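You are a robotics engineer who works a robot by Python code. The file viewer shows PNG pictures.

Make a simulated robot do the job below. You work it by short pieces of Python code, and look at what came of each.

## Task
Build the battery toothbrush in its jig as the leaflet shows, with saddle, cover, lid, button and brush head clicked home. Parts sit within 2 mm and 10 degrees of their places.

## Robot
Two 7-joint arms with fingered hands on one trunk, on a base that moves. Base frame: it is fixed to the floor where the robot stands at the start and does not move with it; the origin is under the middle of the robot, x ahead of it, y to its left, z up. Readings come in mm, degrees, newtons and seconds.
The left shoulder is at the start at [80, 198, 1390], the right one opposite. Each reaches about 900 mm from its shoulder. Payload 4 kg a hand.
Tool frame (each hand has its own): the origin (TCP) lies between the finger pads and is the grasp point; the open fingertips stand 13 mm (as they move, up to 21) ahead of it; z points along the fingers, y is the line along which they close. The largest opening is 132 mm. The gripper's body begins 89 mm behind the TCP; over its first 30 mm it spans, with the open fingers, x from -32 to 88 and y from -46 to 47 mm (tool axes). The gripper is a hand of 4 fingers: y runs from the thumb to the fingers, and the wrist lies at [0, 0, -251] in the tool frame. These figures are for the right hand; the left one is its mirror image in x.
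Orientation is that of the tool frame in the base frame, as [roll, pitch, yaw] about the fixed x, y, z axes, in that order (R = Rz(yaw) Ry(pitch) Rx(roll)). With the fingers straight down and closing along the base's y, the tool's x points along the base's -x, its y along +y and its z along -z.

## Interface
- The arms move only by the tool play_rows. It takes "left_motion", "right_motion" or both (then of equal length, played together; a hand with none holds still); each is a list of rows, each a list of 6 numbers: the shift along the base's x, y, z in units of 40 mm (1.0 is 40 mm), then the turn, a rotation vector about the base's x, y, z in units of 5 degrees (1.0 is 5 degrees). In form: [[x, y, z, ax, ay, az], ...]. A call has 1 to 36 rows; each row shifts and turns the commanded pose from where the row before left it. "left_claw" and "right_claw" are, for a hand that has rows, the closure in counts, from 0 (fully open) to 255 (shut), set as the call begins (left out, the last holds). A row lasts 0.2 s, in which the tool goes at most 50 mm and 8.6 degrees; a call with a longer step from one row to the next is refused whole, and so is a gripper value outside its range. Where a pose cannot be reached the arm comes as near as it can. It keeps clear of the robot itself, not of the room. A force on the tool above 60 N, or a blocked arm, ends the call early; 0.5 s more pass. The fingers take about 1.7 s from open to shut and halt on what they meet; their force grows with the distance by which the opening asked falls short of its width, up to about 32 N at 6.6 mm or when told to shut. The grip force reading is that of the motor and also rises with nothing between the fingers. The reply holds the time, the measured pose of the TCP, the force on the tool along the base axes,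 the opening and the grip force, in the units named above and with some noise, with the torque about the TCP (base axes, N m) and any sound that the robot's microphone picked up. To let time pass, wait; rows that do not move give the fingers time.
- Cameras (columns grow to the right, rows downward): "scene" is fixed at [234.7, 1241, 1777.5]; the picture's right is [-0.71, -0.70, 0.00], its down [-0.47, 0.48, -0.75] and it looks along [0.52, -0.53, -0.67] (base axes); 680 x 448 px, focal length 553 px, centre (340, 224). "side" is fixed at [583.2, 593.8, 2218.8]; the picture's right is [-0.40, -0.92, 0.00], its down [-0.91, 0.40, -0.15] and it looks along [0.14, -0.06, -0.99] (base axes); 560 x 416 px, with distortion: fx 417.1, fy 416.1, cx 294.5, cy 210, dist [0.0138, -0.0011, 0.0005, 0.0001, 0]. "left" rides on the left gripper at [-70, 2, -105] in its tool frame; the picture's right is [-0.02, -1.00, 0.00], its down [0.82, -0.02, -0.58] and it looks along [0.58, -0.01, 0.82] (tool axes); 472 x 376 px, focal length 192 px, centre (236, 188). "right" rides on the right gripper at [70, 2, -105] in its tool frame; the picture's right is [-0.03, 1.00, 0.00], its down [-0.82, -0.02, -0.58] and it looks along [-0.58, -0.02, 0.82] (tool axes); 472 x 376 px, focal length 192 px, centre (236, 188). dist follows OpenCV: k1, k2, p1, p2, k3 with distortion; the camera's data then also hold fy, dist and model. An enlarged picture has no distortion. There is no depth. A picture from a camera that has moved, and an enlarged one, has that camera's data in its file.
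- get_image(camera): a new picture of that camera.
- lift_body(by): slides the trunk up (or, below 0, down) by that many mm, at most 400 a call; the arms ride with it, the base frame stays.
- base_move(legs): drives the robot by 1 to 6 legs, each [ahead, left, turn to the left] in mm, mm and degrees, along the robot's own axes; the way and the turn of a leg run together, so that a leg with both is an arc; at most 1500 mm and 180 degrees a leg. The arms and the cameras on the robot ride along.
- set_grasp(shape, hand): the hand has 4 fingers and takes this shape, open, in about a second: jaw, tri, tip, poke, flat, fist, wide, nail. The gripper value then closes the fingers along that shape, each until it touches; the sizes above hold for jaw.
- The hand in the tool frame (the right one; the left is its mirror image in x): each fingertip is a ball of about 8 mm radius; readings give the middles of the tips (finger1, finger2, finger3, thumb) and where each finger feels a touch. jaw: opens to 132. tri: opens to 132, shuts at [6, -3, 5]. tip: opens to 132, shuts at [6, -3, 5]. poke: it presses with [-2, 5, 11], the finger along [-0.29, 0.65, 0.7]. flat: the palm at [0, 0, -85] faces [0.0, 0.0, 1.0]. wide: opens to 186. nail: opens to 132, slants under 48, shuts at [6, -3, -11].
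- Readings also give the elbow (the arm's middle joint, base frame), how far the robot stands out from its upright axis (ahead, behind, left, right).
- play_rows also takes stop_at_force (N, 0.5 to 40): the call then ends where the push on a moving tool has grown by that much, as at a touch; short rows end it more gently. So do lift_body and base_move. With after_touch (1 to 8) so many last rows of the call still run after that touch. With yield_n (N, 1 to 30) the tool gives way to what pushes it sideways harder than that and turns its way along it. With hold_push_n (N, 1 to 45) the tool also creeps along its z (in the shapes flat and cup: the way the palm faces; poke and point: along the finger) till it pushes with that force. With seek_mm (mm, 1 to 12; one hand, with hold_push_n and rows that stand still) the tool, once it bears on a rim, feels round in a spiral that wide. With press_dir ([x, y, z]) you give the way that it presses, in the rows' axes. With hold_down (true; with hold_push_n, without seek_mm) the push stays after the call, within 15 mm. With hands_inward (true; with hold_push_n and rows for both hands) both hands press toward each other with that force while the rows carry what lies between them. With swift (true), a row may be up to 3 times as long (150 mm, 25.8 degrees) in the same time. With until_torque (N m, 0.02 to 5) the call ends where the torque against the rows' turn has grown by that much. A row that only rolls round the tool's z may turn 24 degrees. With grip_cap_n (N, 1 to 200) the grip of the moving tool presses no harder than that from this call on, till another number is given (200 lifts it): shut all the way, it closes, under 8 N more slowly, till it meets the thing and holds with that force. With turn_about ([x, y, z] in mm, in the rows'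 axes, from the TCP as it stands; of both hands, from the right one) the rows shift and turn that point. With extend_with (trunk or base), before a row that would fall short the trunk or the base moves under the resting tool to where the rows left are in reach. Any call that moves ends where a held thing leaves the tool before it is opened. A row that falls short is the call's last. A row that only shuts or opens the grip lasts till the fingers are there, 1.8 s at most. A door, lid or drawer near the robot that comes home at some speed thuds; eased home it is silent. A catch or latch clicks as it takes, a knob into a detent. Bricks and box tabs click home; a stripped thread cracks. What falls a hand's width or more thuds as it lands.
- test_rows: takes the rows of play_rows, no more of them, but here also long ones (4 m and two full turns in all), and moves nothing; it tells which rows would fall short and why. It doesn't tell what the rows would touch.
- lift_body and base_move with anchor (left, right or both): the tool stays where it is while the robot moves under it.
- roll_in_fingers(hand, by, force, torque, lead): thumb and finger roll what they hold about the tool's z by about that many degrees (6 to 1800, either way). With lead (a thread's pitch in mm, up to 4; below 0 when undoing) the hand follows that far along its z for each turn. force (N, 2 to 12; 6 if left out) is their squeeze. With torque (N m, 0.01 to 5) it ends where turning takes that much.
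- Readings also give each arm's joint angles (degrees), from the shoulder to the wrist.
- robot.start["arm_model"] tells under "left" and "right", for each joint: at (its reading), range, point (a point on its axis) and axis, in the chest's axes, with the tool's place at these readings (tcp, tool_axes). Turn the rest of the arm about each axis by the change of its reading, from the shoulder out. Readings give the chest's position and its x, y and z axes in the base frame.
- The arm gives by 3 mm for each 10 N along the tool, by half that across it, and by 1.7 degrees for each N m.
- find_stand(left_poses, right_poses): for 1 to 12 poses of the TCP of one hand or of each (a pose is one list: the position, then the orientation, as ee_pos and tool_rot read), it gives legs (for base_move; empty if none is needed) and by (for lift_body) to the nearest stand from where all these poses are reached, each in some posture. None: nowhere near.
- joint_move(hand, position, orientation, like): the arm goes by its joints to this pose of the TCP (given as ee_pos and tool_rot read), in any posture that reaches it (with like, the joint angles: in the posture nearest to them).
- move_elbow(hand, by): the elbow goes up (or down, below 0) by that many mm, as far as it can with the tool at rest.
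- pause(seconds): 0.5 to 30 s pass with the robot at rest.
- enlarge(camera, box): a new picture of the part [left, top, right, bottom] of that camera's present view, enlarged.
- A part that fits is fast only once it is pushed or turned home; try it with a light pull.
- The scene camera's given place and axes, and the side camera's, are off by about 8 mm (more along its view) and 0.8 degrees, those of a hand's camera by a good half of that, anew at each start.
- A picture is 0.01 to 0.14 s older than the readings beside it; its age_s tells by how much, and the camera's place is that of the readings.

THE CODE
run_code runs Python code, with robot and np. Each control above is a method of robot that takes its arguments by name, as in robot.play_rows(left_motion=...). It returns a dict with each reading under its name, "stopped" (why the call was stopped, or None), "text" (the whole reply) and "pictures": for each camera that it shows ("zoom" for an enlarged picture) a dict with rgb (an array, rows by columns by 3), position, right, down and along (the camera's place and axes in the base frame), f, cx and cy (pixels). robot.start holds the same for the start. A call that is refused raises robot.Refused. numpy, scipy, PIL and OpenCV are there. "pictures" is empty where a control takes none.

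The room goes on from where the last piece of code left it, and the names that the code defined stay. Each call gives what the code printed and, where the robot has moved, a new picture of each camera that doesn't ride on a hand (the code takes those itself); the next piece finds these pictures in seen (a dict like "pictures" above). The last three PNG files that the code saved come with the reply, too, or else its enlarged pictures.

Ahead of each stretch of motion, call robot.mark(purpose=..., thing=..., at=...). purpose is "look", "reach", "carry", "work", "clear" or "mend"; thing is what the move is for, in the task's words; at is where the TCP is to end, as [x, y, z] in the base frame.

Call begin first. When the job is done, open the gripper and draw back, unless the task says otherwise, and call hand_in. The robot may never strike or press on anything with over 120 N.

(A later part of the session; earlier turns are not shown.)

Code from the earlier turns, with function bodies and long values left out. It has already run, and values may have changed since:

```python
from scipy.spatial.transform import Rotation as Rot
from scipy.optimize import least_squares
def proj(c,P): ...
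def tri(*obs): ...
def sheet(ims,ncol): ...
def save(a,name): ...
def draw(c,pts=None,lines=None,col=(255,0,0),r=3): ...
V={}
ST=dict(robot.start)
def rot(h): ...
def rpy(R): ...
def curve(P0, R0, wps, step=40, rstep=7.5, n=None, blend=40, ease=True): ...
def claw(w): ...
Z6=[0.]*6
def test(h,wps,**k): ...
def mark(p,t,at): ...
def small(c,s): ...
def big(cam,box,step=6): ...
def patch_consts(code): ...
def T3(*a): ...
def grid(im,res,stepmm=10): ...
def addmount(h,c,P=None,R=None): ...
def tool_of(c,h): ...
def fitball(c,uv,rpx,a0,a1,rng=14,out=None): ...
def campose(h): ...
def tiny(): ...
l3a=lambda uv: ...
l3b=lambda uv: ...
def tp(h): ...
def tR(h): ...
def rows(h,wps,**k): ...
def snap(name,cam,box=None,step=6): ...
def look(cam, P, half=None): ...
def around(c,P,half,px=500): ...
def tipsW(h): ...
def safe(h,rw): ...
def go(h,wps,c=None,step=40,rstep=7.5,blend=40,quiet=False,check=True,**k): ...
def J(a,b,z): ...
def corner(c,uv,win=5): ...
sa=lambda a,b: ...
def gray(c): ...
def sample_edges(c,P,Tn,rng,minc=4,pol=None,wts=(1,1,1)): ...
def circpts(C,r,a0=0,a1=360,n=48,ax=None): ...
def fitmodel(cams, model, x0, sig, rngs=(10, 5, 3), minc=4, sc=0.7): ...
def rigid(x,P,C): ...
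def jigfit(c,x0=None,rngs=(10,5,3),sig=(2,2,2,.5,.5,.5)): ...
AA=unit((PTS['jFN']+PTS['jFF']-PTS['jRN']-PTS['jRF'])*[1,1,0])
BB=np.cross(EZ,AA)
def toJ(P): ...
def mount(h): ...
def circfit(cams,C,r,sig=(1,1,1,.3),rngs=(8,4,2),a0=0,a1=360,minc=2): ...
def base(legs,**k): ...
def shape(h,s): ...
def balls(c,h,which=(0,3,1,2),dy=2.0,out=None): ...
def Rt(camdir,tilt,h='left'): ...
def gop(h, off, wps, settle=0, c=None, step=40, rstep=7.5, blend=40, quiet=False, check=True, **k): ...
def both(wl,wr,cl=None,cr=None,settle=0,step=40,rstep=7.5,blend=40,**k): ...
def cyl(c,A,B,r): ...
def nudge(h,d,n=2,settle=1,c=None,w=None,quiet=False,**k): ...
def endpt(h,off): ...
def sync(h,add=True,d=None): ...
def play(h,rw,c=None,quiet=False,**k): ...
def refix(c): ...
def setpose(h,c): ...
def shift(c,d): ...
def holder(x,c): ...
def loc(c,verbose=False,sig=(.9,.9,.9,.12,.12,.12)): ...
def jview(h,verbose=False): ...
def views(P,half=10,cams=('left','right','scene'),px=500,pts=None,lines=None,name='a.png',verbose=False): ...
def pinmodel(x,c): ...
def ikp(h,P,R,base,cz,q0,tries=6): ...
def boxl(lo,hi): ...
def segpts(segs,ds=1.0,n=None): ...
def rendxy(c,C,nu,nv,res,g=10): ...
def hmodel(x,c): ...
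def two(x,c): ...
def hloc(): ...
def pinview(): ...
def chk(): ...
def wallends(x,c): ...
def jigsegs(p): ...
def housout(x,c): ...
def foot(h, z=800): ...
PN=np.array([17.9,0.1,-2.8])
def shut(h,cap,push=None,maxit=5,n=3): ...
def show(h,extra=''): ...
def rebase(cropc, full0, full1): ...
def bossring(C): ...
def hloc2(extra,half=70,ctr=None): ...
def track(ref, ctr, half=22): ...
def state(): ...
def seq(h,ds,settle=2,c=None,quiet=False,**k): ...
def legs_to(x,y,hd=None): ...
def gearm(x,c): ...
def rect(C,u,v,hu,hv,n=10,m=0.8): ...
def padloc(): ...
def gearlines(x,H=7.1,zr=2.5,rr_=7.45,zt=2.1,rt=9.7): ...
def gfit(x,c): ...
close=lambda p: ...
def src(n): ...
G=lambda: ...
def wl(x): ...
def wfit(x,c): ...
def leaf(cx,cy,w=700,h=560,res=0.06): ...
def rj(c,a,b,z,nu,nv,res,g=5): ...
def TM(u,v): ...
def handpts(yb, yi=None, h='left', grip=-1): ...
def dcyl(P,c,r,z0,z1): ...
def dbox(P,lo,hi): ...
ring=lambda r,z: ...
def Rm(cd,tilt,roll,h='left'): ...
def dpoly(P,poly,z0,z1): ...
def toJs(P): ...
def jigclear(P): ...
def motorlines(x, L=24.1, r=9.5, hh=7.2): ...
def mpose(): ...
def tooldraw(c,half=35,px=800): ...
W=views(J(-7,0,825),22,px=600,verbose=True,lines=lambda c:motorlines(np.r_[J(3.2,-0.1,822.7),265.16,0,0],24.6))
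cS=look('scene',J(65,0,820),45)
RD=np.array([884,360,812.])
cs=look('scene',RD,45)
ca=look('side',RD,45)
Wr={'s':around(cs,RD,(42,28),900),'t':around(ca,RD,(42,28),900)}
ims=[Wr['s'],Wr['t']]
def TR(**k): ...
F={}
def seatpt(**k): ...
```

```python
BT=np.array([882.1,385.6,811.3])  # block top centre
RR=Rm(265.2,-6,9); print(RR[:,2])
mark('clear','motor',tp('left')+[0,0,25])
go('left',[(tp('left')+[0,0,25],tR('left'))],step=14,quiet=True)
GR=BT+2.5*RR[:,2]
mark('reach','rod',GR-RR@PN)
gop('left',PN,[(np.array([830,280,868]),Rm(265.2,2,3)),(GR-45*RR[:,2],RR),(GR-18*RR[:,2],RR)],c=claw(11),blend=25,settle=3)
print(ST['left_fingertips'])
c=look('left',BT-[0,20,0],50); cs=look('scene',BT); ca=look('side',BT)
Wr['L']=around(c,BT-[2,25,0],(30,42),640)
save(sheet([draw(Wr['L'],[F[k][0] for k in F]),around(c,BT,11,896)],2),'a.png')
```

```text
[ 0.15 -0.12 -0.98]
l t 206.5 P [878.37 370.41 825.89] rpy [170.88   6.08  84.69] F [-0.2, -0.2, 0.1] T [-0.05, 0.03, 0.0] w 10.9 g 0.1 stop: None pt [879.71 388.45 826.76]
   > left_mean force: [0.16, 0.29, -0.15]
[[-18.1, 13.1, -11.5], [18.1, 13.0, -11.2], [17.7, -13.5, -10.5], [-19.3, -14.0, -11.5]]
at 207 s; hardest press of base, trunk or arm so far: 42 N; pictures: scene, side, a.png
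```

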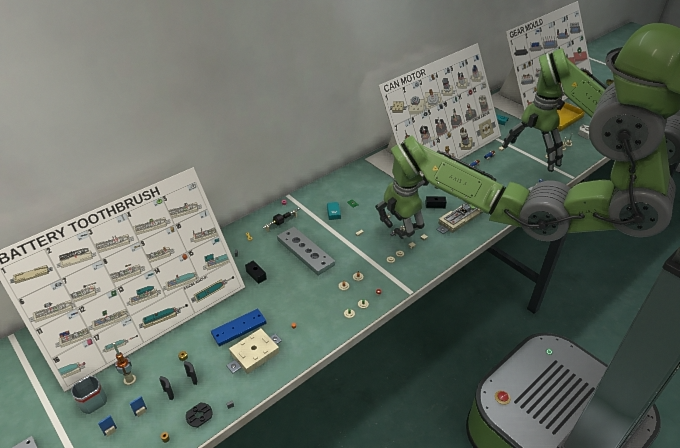

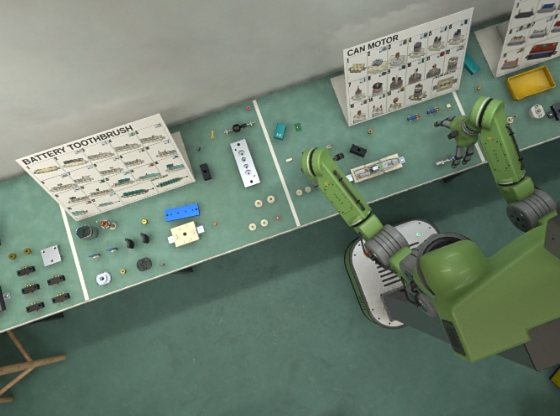

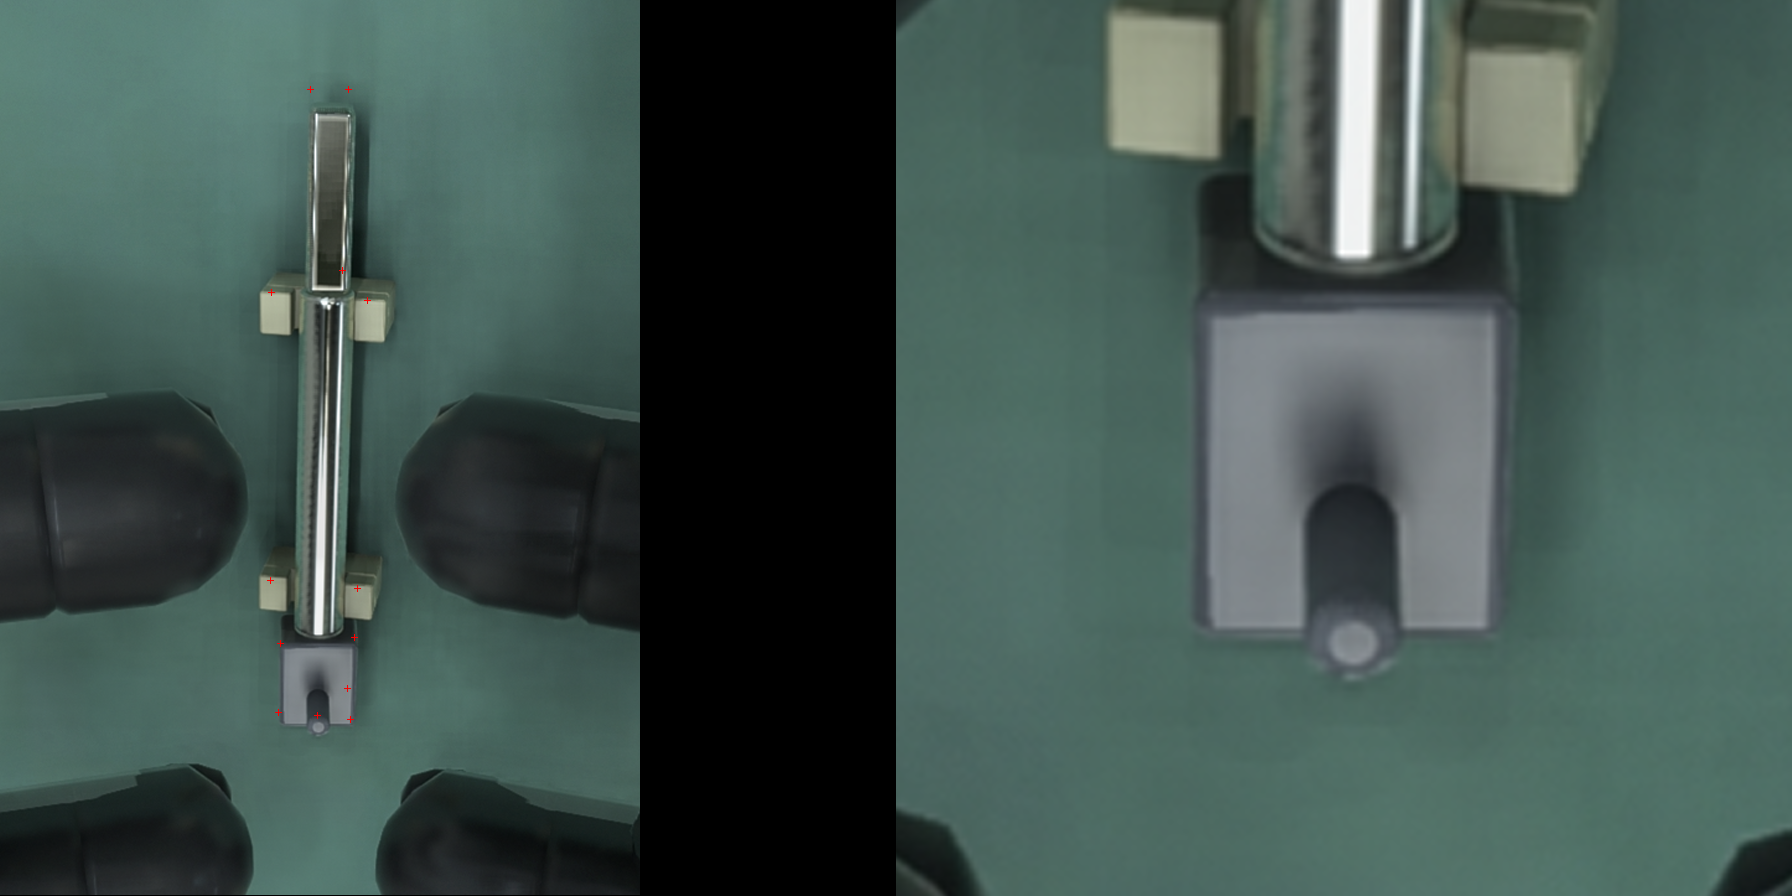

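```python
def rodlines(x,L=9.5,Wd=7.7,H=6.8,ax=4.0,hp=5.3):
    R=Rot.from_euler('ZYX',[x[3],-x[4],x[5]],degrees=True).as_matrix(); a,b,u=R.T; o=x[:3]
    P=lambda i,j,k:o+i*a+j*b+k*u
    out=[[P(s*L/2,t*Wd/2,k) for s,t in((1,1),(1,-1),(-1,-1),(-1,1),(1,1))] for k in(0,-H)]
    out+=[list(circpts(P(0,0,hp),1.15,0,360,16,(a,b))[0]),list(circpts(P(0,0,0),1.15,0,360,16,(a,b))[0])]
    out+=[[P(i,j*1.75,-ax+1.75) for i,j in((40.8,1),(56.1,1),(56.1,-1),(40.8,-1),(40.8,1))]]
    out+=[[P(L/2,j*2.45,-ax),P(40.8,j*2.45,-ax)] for j in(1,-1)]
    return out
cz=around(c,BT,11,896); cw=Wr['L']
obs=[(cz,(304,296),(4.75,3.85,0)),(cz,(621,298),(4.75,-3.85,0)),(cz,(298,631),(-4.75,3.85,0)),(cz,(606,633),(-4.75,-3.85,0)),(cz,(456,640),(0,0,5.3)),(cw,(334,109),(56.1,0,-2.25)),(cw,(329,292),(40.8,0,-2.25))]
def fitpts(obs,x0,sig):
    x0=np.array(x0,float)
    def res(x):
        R=Rot.from_euler('ZYX',[x[3],-x[4],x[5]],degrees=True).as_matrix(); out=[]
        for cc,u,p in obs:
            P=x[:3]+R@np.array(p,float); out.append((proj(cc,P)-u)*np.linalg.norm(P-cc['position'])/cc['f']/0.12)
        return np.r_[np.concatenate(out),(x-x0)/np.array(sig)]
    f=least_squares(res,x0); return f.x,np.round(f.fun[:-6].reshape(-1,2)*0.12,2)
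xr,e=fitpts(obs,[*BT,265.2,0,9],(3,3,.4,2,.5,4)); print(xr,e)
save(sheet([draw(cw,None,rodlines(xr)),draw(cz,None,rodlines(xr))],2),'a.png')
ptp,ptR=tool_of(c,'left'); print(ptp-tp('left'))
```

```text
[882.02 386.88 810.72 264.71   1.96  10.49] [[-0.03  0.41]
 [-0.04  0.49]
 [ 0.01  0.19]
 [-0.03  0.25]
 [ 0.06 -1.  ]
 [ 0.02 -0.03]
 [-0.   -0.27]]
[-0.09  1.22 -0.07]
at 207 s; hardest press of base, trunk or arm so far: 42 N; pictures: a.png
```

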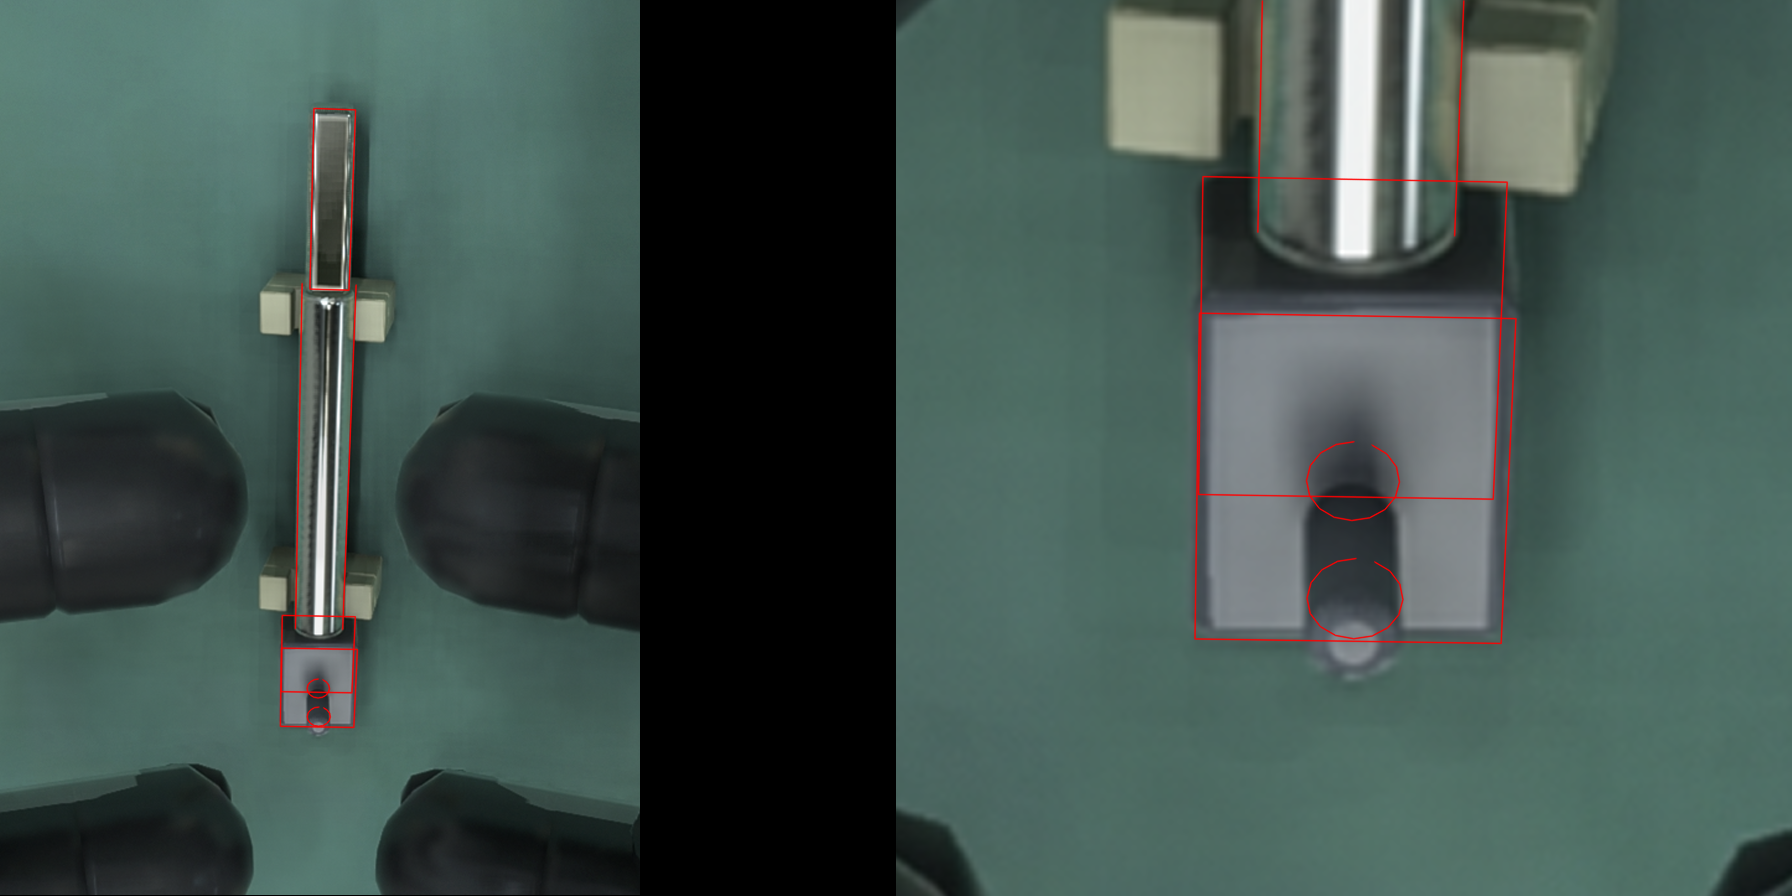

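```python
def rodlines(x,L=9.9,Wd=7.7,H=6.8,ax=3.8,hp=5.3,ap=-1.6):
    R=Rot.from_euler('ZYX',[x[3],-x[4],x[5]],degrees=True).as_matrix(); a,b,u=R.T; o=x[:3]
    P=lambda i,j,k:o+i*a+j*b+k*u
    out=[[P(s*L/2,t*Wd/2,k) for s,t in((1,1),(1,-1),(-1,-1),(-1,1),(1,1))] for k in(0,-H)]
    out+=[list(circpts(P(ap,0,hp),1.15,0,360,16,(a,b))[0]),list(circpts(P(ap,0,0),1.15,0,360,16,(a,b))[0])]
    out+=[[P(i,j*1.75,-ax+1.75) for i,j in((40.8,1),(56.1,1),(56.1,-1),(40.8,-1),(40.8,1))]]
    out+=[[P(L/2,j*2.45,-ax),P(40.8,j*2.45,-ax)] for j in(1,-1)]
    return out
obs=[(cz,(304,296),(4.95,3.85,0)),(cz,(621,298),(4.95,-3.85,0)),(cz,(298,631),(-4.95,3.85,0)),(cz,(606,633),(-4.95,-3.85,0)),(cz,(456,640),(-1.6,0,5.3)),(cw,(334,109),(56.1,0,-2.05)),(cw,(329,292),(40.8,0,-2.05))]
xr,e=fitpts(obs,[*BT,265.2,0,9],(3,3,.4,2,.3,4)); print(xr,e)
BT2=xr[:3]-(ptp-tp('left'))*[1,1,0]; BT2[2]=811.2
RR=Rm(xr[3],-6,10); GR=BT2+2.4*RR[:,2]+[0,0.5,0]
r=gop('left',PN,[(GR,RR)],settle=2,step=6,stop_at_force=2.5)
c=look('left',BT-[0,20,0],50); cs=look('scene',BT)
save(sheet([around(c,BT-[2,25,0],(30,42),640),draw(around(c,BT,14,896),[tool_of(c,'left')[0]+tool_of(c,'left')[1]@PN],r=8)],2),'a.png')
```

```text
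[882.2  387.17 809.77 264.94   0.51  10.59] [[ 0.01 -0.02]
 [-0.06  0.07]
 [ 0.04  0.18]
 [-0.06  0.24]
 [ 0.04 -0.  ]
 [ 0.02  0.  ]
 [-0.   -0.4 ]]
l t 208.1 P [881.1  368.11 808.51] rpy [170.3    5.95  84.11] F [0.6, 0.3, 0.2] T [0.02, 0.01, -0.01] w 10.9 g 0.1 stop: None pt [882.58 386.15 809.42]
   > left_mean force: [-0.26, -0.03, 0.21]
at 208 s; hardest press of base, trunk or arm so far: 42 N; pictures: scene, side, a.png
```

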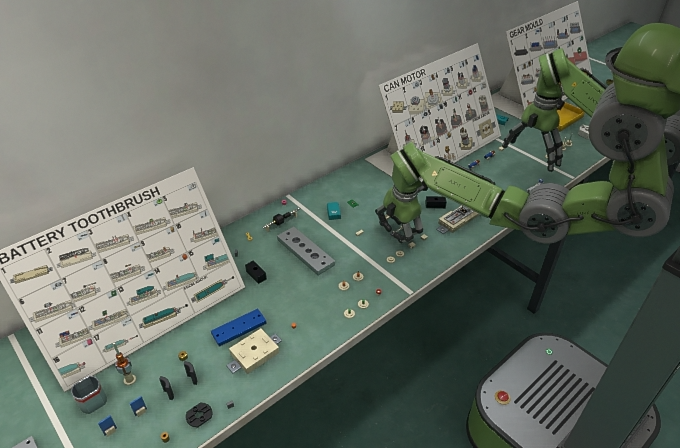

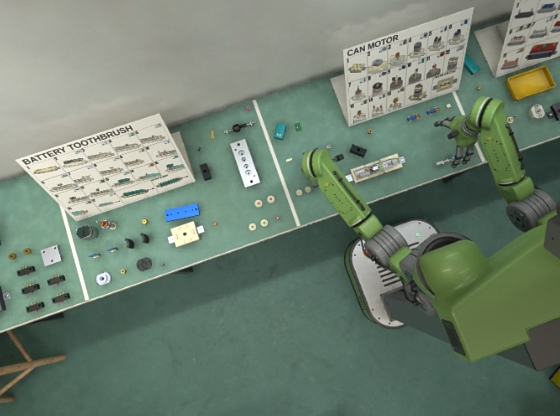

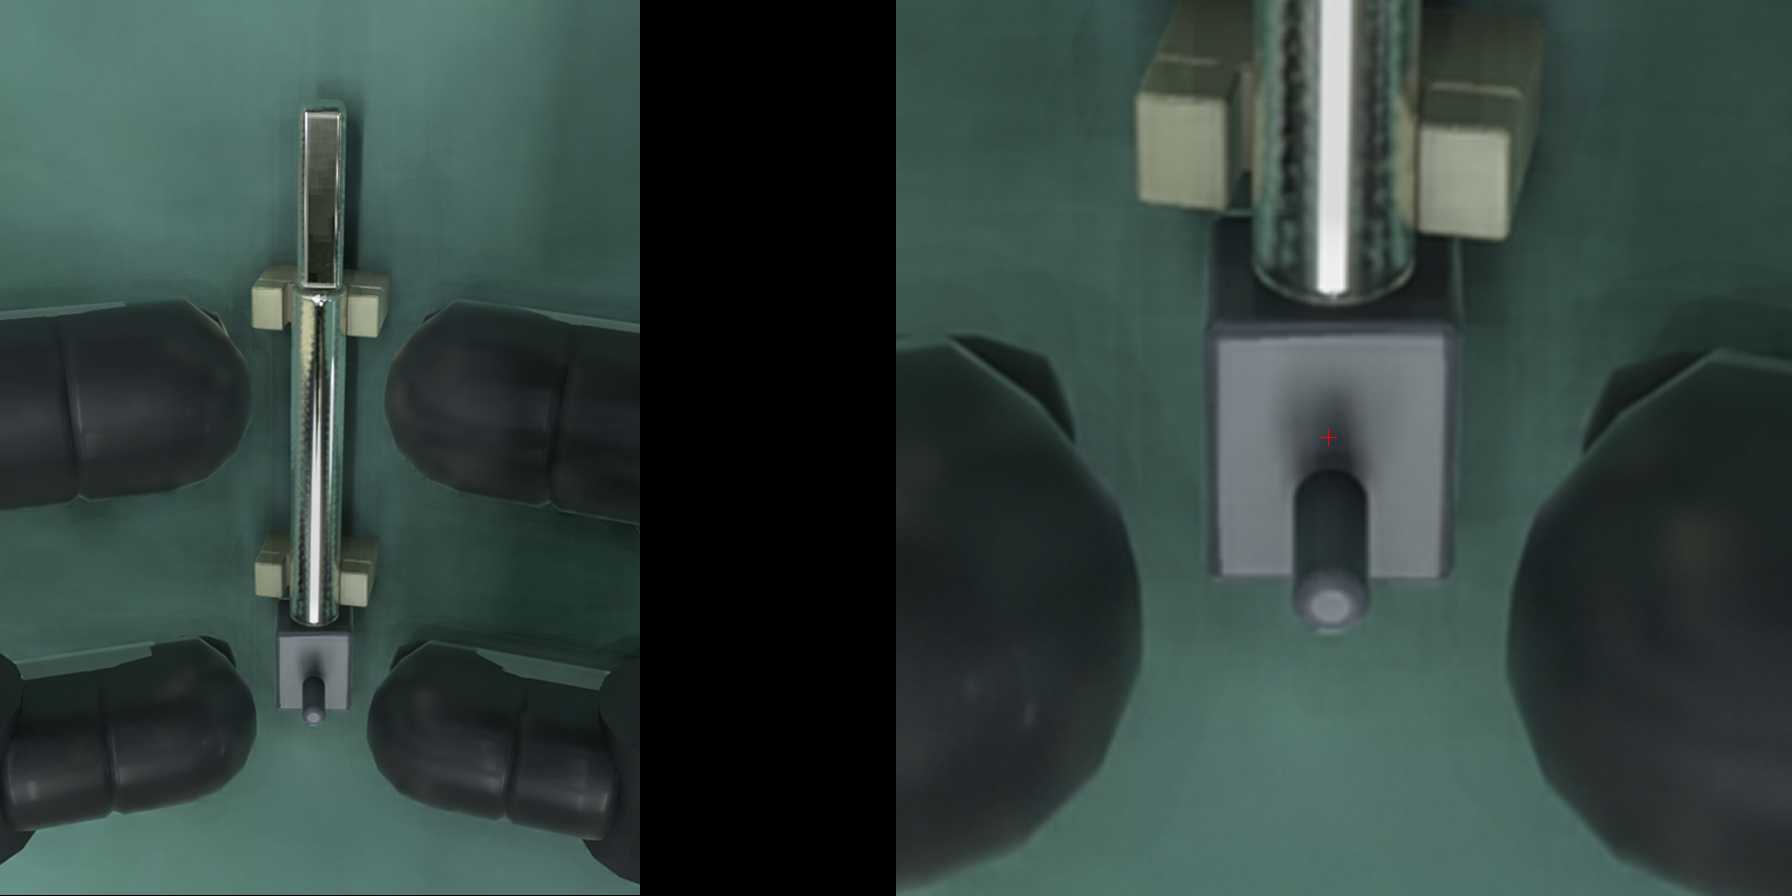

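```python
seq('left',[0.8*RR[:,2]],settle=0,quiet=True)
play('left',[Z6]*6,c=255,grip_cap_n=6); print(ST['left_fingertips'])
c=look('left',BT-[0,20,0],50); cs=look('scene',BT)
cw=around(c,BT-[2,25,0],(30,42),640); cz=around(c,BT,14,896)
save(sheet([cw,draw(cz,[tool_of(c,'left')[0]+tool_of(c,'left')[1]@PN],r=8)],2),'a.png')
```

```text
l t 210.5 P [881.73 367.76 807.3 ] rpy [170.13   5.72  83.7 ] F [0.5, 0.2, -0.4] T [-0.03, -0.02, 0.01] w 1.3 g 5.7 stop: None 
   > left_mean force: [0.35, 0.35, 0.1]
   > left_touch: [[-13.7, 2.1, -4.1], [15.9, 3.9, -4.4], [18.8, -3.1, -3.7], [-16.4, -2.2, -4.0]]
[[-18.2, 8.2, -11.5], [17.9, 9.4, -11.3], [17.7, -9.4, -10.9], [-19.1, -8.0, -11.0]]
at 211 s; hardest press of base, trunk or arm so far: 42 N; pictures: scene, side, a.png
```

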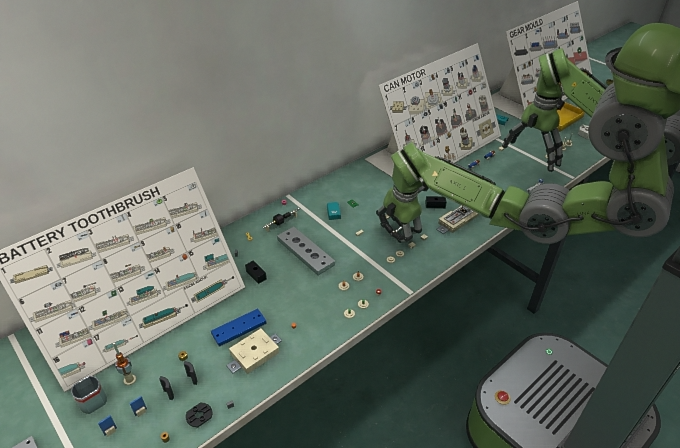

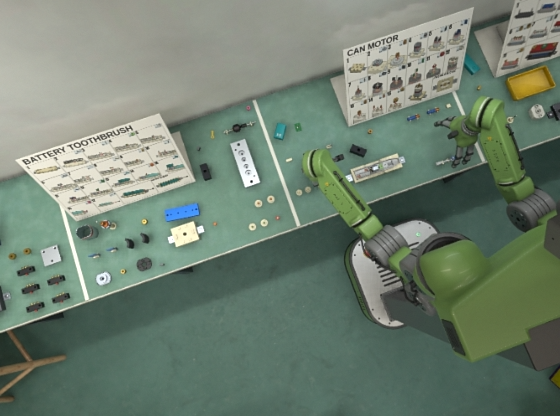

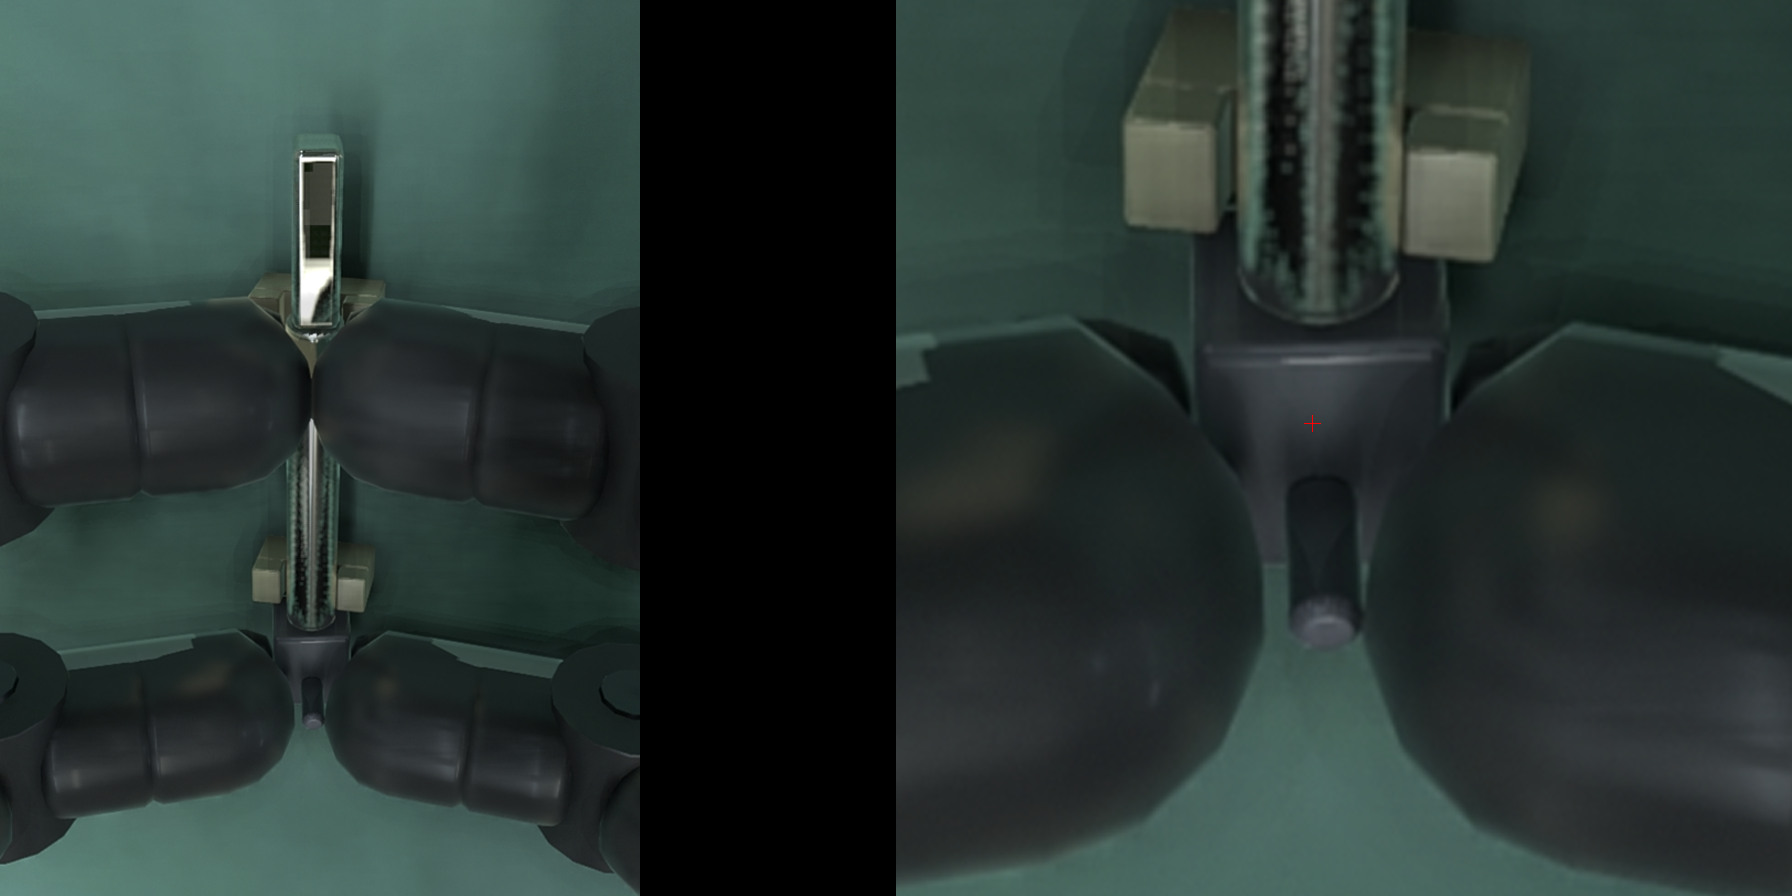

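```python
obs=[(cz,(303,343),(4.95,3.85,0)),(cz,(548,347),(4.95,-3.85,0)),(cz,(429,627),(-1.6,0,5.3)),(cz,(415,566),(-4.95,0.3,0)),(cw,(320,152),(56.1,0,-2.05)),(cw,(316,328),(40.8,0,-2.05))]
ptp,ptR=tool_of(c,'left')
xr,e=fitpts(obs,[*BT[:2],809.8,265.2,7,10],(3,3,.5,2,4,4)); print(xr,e)
RRo=Rot.from_euler('ZYX',[xr[3],-xr[4],xr[5]],degrees=True).as_matrix()
offR=ptR.T@(xr[:3]-ptp); RRt=ptR.T@RRo; print(offR,RRt, 'shaft axis at near pair',offR+RRt@[35.8,0,-3.8])
def objpose(off,Rt_,h='left',pr=None):
    p,R=(tp(h),tR(h)) if pr is None else pr
    e=Rot.from_matrix(R@Rt_).as_euler('ZYX',degrees=True); return np.r_[p+R@off,e[0],-e[1],e[2]]
RS=J(51.6,-0.45,823.0); RJ=Rot.from_euler('z',265.16,degrees=True).as_matrix()@RRt.T; print(rpy(RJ))
mark('carry','rod',RS+[0,0,3]-RJ@offR)
seq('left',[[0,0,3],[0,0,6],[0,0,8]],settle=1)
c2=look('left',tp('left'),50); cs=look('scene',tp('left'),50); ca=look('side',tp('left'),50)
x2=objpose(offR,RRt,pr=tool_of(c2,'left'))
save(sheet([draw(around(c2,x2[:3]-[2,25,0],(30,42),560),None,rodlines(x2)),draw(around(cs,x2[:3]-[2,25,0],42,784),None,rodlines(objpose(offR,RRt)))],2),'a.png')
```

```text
[883.15 386.94 810.08 262.67  11.75  11.53] [[-0.02  0.23]
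 [ 0.11  0.1 ]
 [-0.08 -0.19]
 [-0.01 -0.07]
 [-0.05  0.13]
 [ 0.06 -0.22]]
[18.21 -0.24 -4.23] [[-0.99  0.    0.11]
 [ 0.    1.   -0.03]
 [-0.11 -0.03 -0.99]] shaft axis at near pair [-17.8   -0.12  -4.27]
[-178.48   -6.11   84.95]
l t 211.6 P [881.52 367.48 823.99] rpy [170.22   5.69  83.85] F [-0.6, -0.7, -0.8] T [-0.04, 0.0, 0.04] w 1.3 g 6.0 stop: None 
   > left_touch: [[-14.5, 2.1, -3.9], [17.2, 3.9, -4.3], [19.3, -4.5, -3.9], [-15.8, -1.7, -4.1]]
at 212 s; hardest press of base, trunk or arm so far: 42 N; pictures: scene, side, a.png
```

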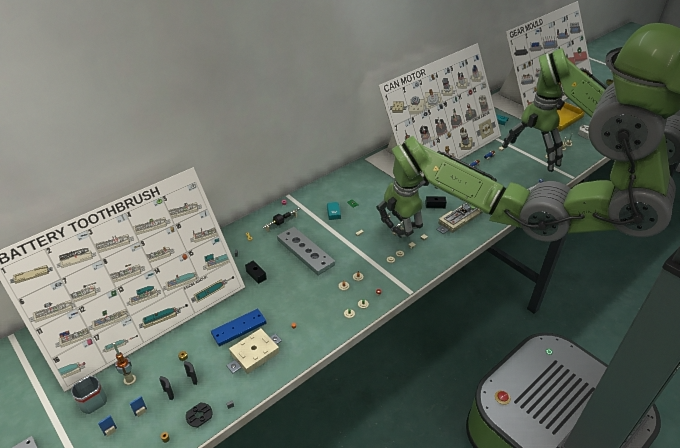

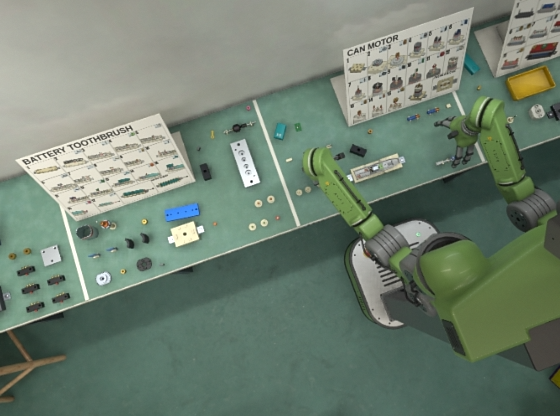

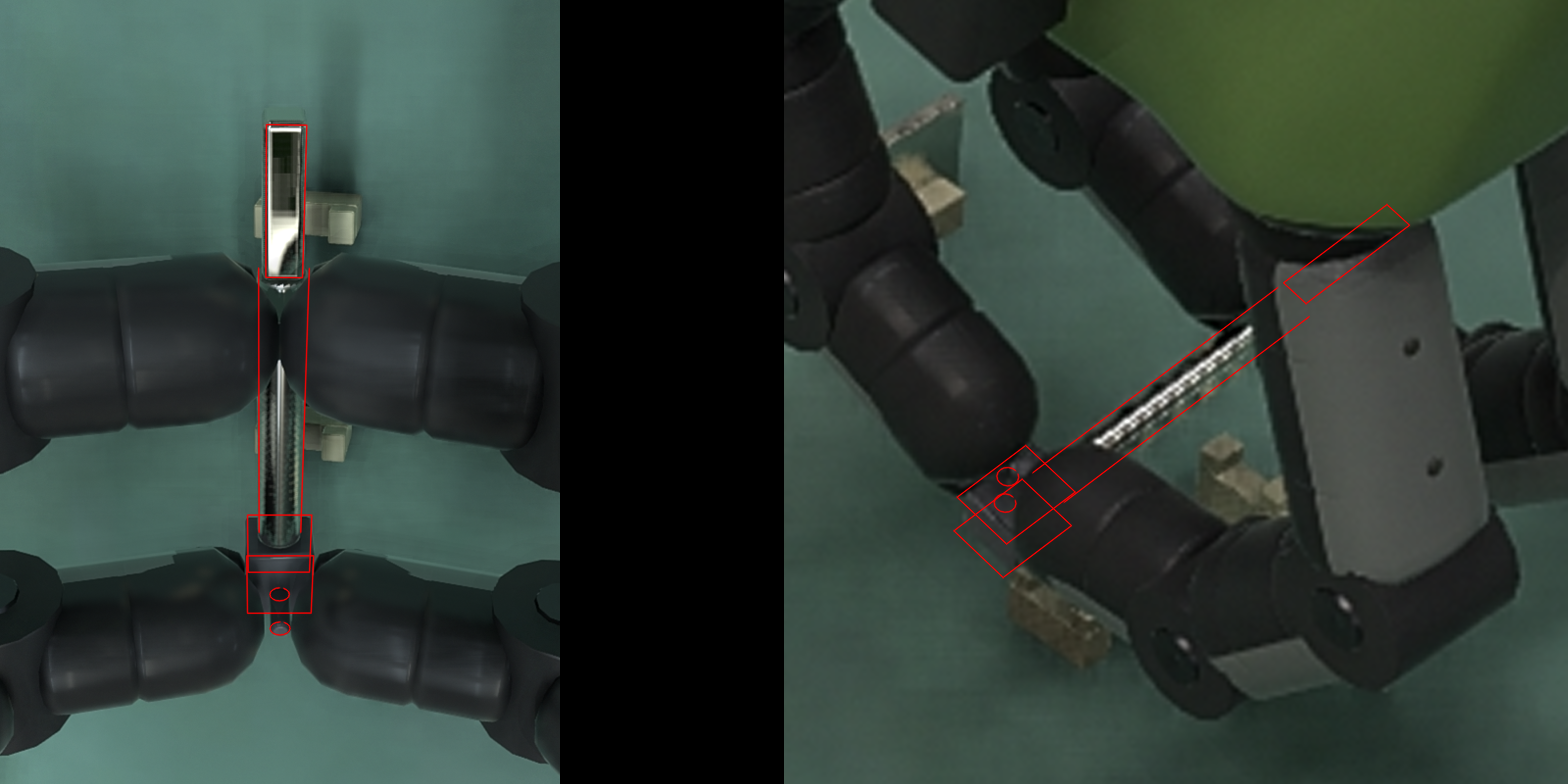

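```python
LK=np.array([1140,650,802.]); cs=look('scene',LK,30); ca=look('side',LK,30); V['Sl']=ca; V['Cl']=cs
save(sheet([rendxy(cs,LK,800,800,0.05,5),rendxy(ca,LK,800,800,0.05,5)],2),'a.png')
save(rendxy(V['SA'],(1110,620,800),1200,900,0.3,20),'b.png')
```

```text
at 212 s; hardest press of base, trunk or arm so far: 42 N; pictures: a.png, b.png
```

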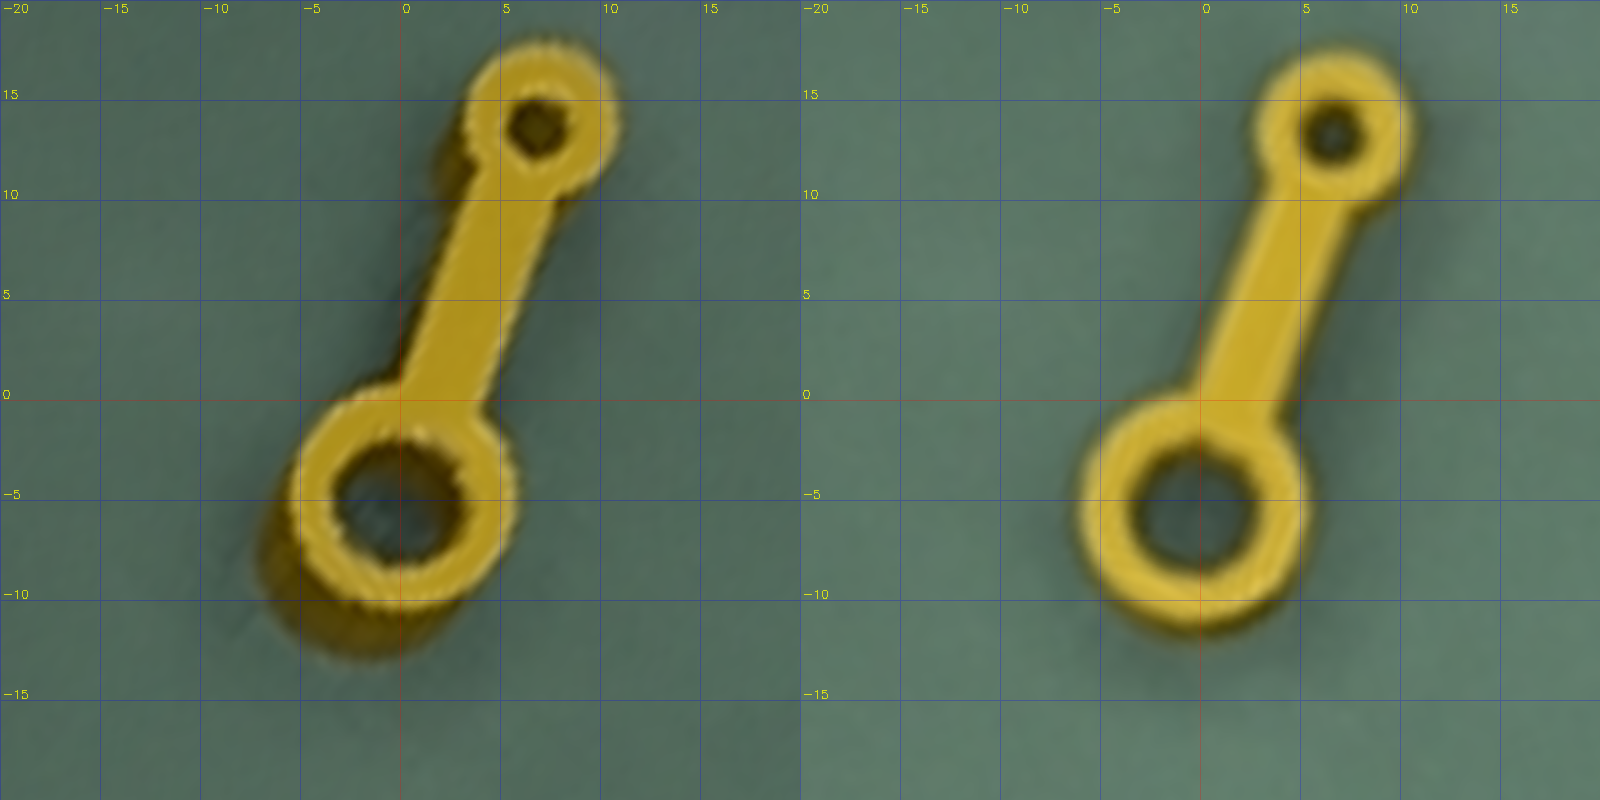

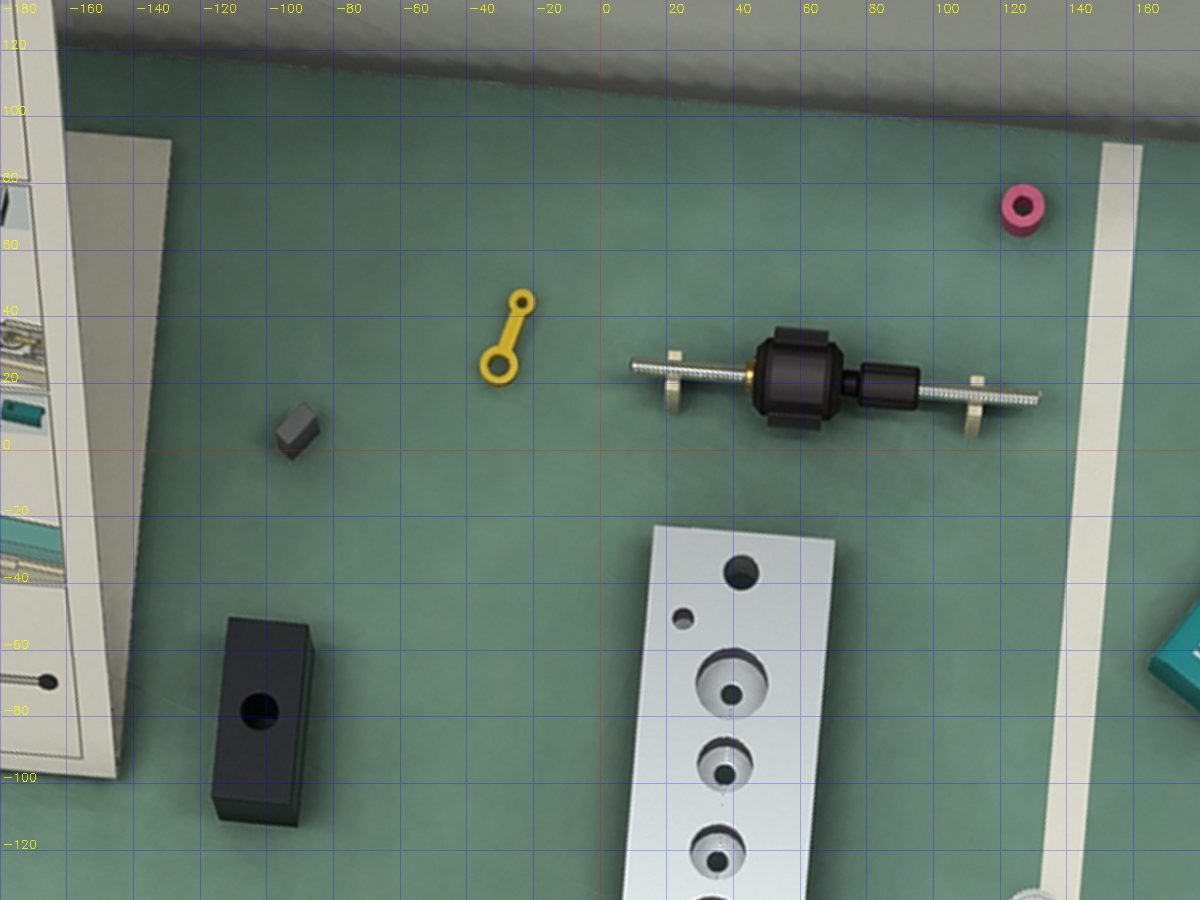

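```python
RJ=Rot.from_euler('ZY',[265.16,-2],degrees=True).as_matrix()@RRt.T
p0=tp('left')+tR('left')@offR
gop('left',offR,[(p0+[0,-10,30],None),(RS+[10,40,40],RJ),(RS+[0,0,30],RJ),(RS+[0,0,12],RJ)],blend=25,settle=2)
seat=[[J(45.6,-4.35,819.8),J(45.6,3.45,819.8)],[J(57.1,-9.4,821.65),J(57.1,-3.35,821.65),J(60,-3.35,821.65)],[J(57.1,8.45,821.65),J(57.1,2.45,821.65),J(60,2.45,821.65)],[J(82.2,-8,821.45),J(82.2,-3.5,821.45),J(82.2,-3.5,816.85),J(82.2,2.35,816.85),J(82.2,2.35,821.45),J(82.2,7,821.45)]]
def rv():
    global W
    x=objpose(offR,RRt); W=views(x[:3]+24*AA-[0,0,6],(28,42),px=600,verbose=True,lines=lambda c:rodlines(objpose(offR,RRt))+seat)
    x=objpose(offR,RRt); print(toJ(x[:3]),x[3:])
rv()
```

```text
l t 214.1 P [790.04 108.87 829.54] rpy [-178.71   -4.23   84.81] F [0.9, 0.6, 0.3] T [-0.03, -0.02, 0.03] w 1.2 g 5.4 stop: None pt [791.5  126.66 835.1 ]
   > left_mean force: [0.26, -0.48, -0.21]
   > left_touch: [[-15.8, 2.1, -3.7], [17.7, 4.2, -3.4], [18.0, -4.3, -2.5], [-15.7, -2.6, -5.2]]
loc left [ 0.3   0.81 -0.44 -0.08 -0.11 -0.02] (229, 0.96, 0.19)
loc right [ 0.44 -0.09 -1.   -0.07  0.08  0.03] (185, 0.91, 0.21)
[ 52.22   0.14 835.65] [-94.99   1.82   0.1 ]
at 214 s; hardest press of base, trunk or arm so far: 42 N; pictures: scene, side, a.png
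```

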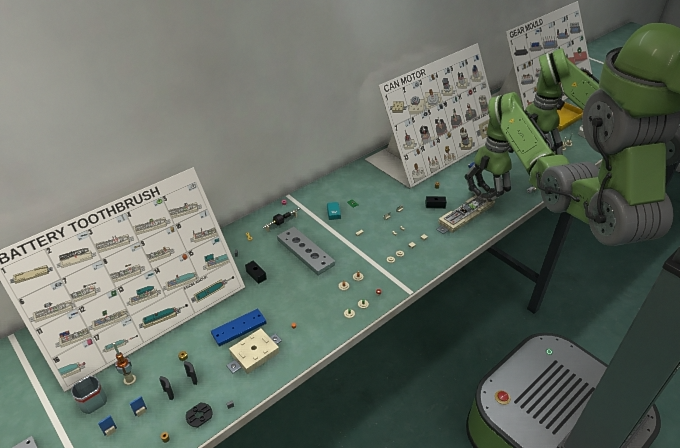

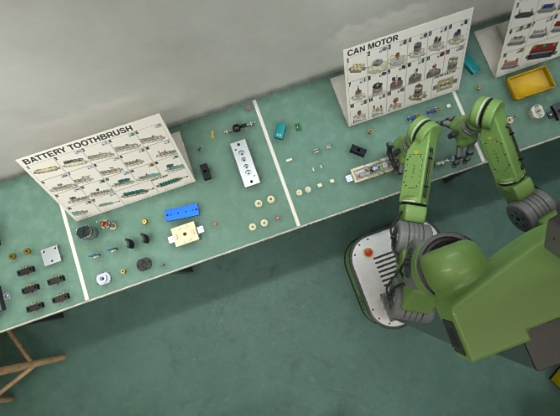

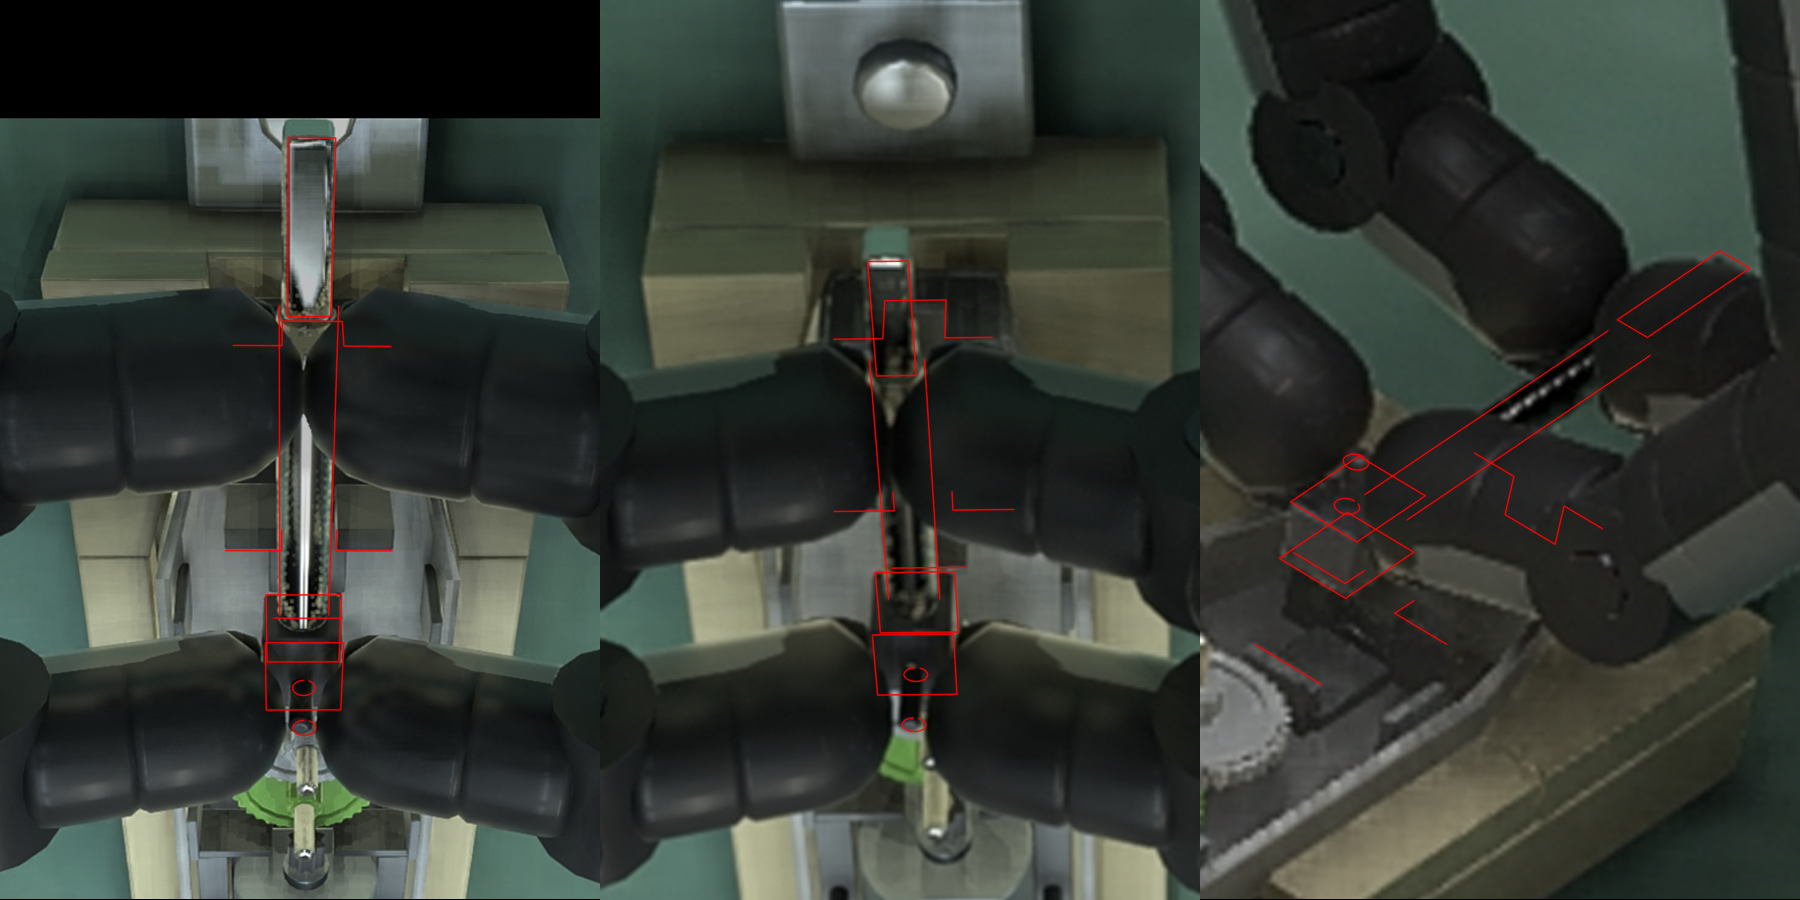

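```python
offR=offR+tR('left').T@(0.15*BB)
gop('left',offR,[(J(51.5,-0.47,828.2),RJ)],settle=2,step=5)
rv()
```

```text
l t 215.2 P [788.69 109.42 822.53] rpy [-178.27   -3.83   84.74] F [-0.5, -0.7, -0.2] T [-0.03, 0.02, -0.01] w 1.2 g 5.5 stop: None pt [790.36 127.22 827.98]
   > left_mean force: [-0.02, 0.41, -0.34]
   > left_touch: [[-14.6, 2.2, -3.8], [18.6, 4.8, -3.1], [17.4, -4.6, -2.7], [-15.4, -2.1, -5.3]]
loc left [ 0.83  1.32  1.52 -0.46 -0.07 -0.04] (191, 0.93, 0.25)
loc right [ 0.17  0.63  0.88 -0.22  0.08  0.01] (139, 0.74, 0.19)
[ 51.65  -1.55 827.2 ] [-95.     1.82  -0.33]
at 215 s; hardest press of base, trunk or arm so far: 42 N; pictures: scene, side, a.png
```

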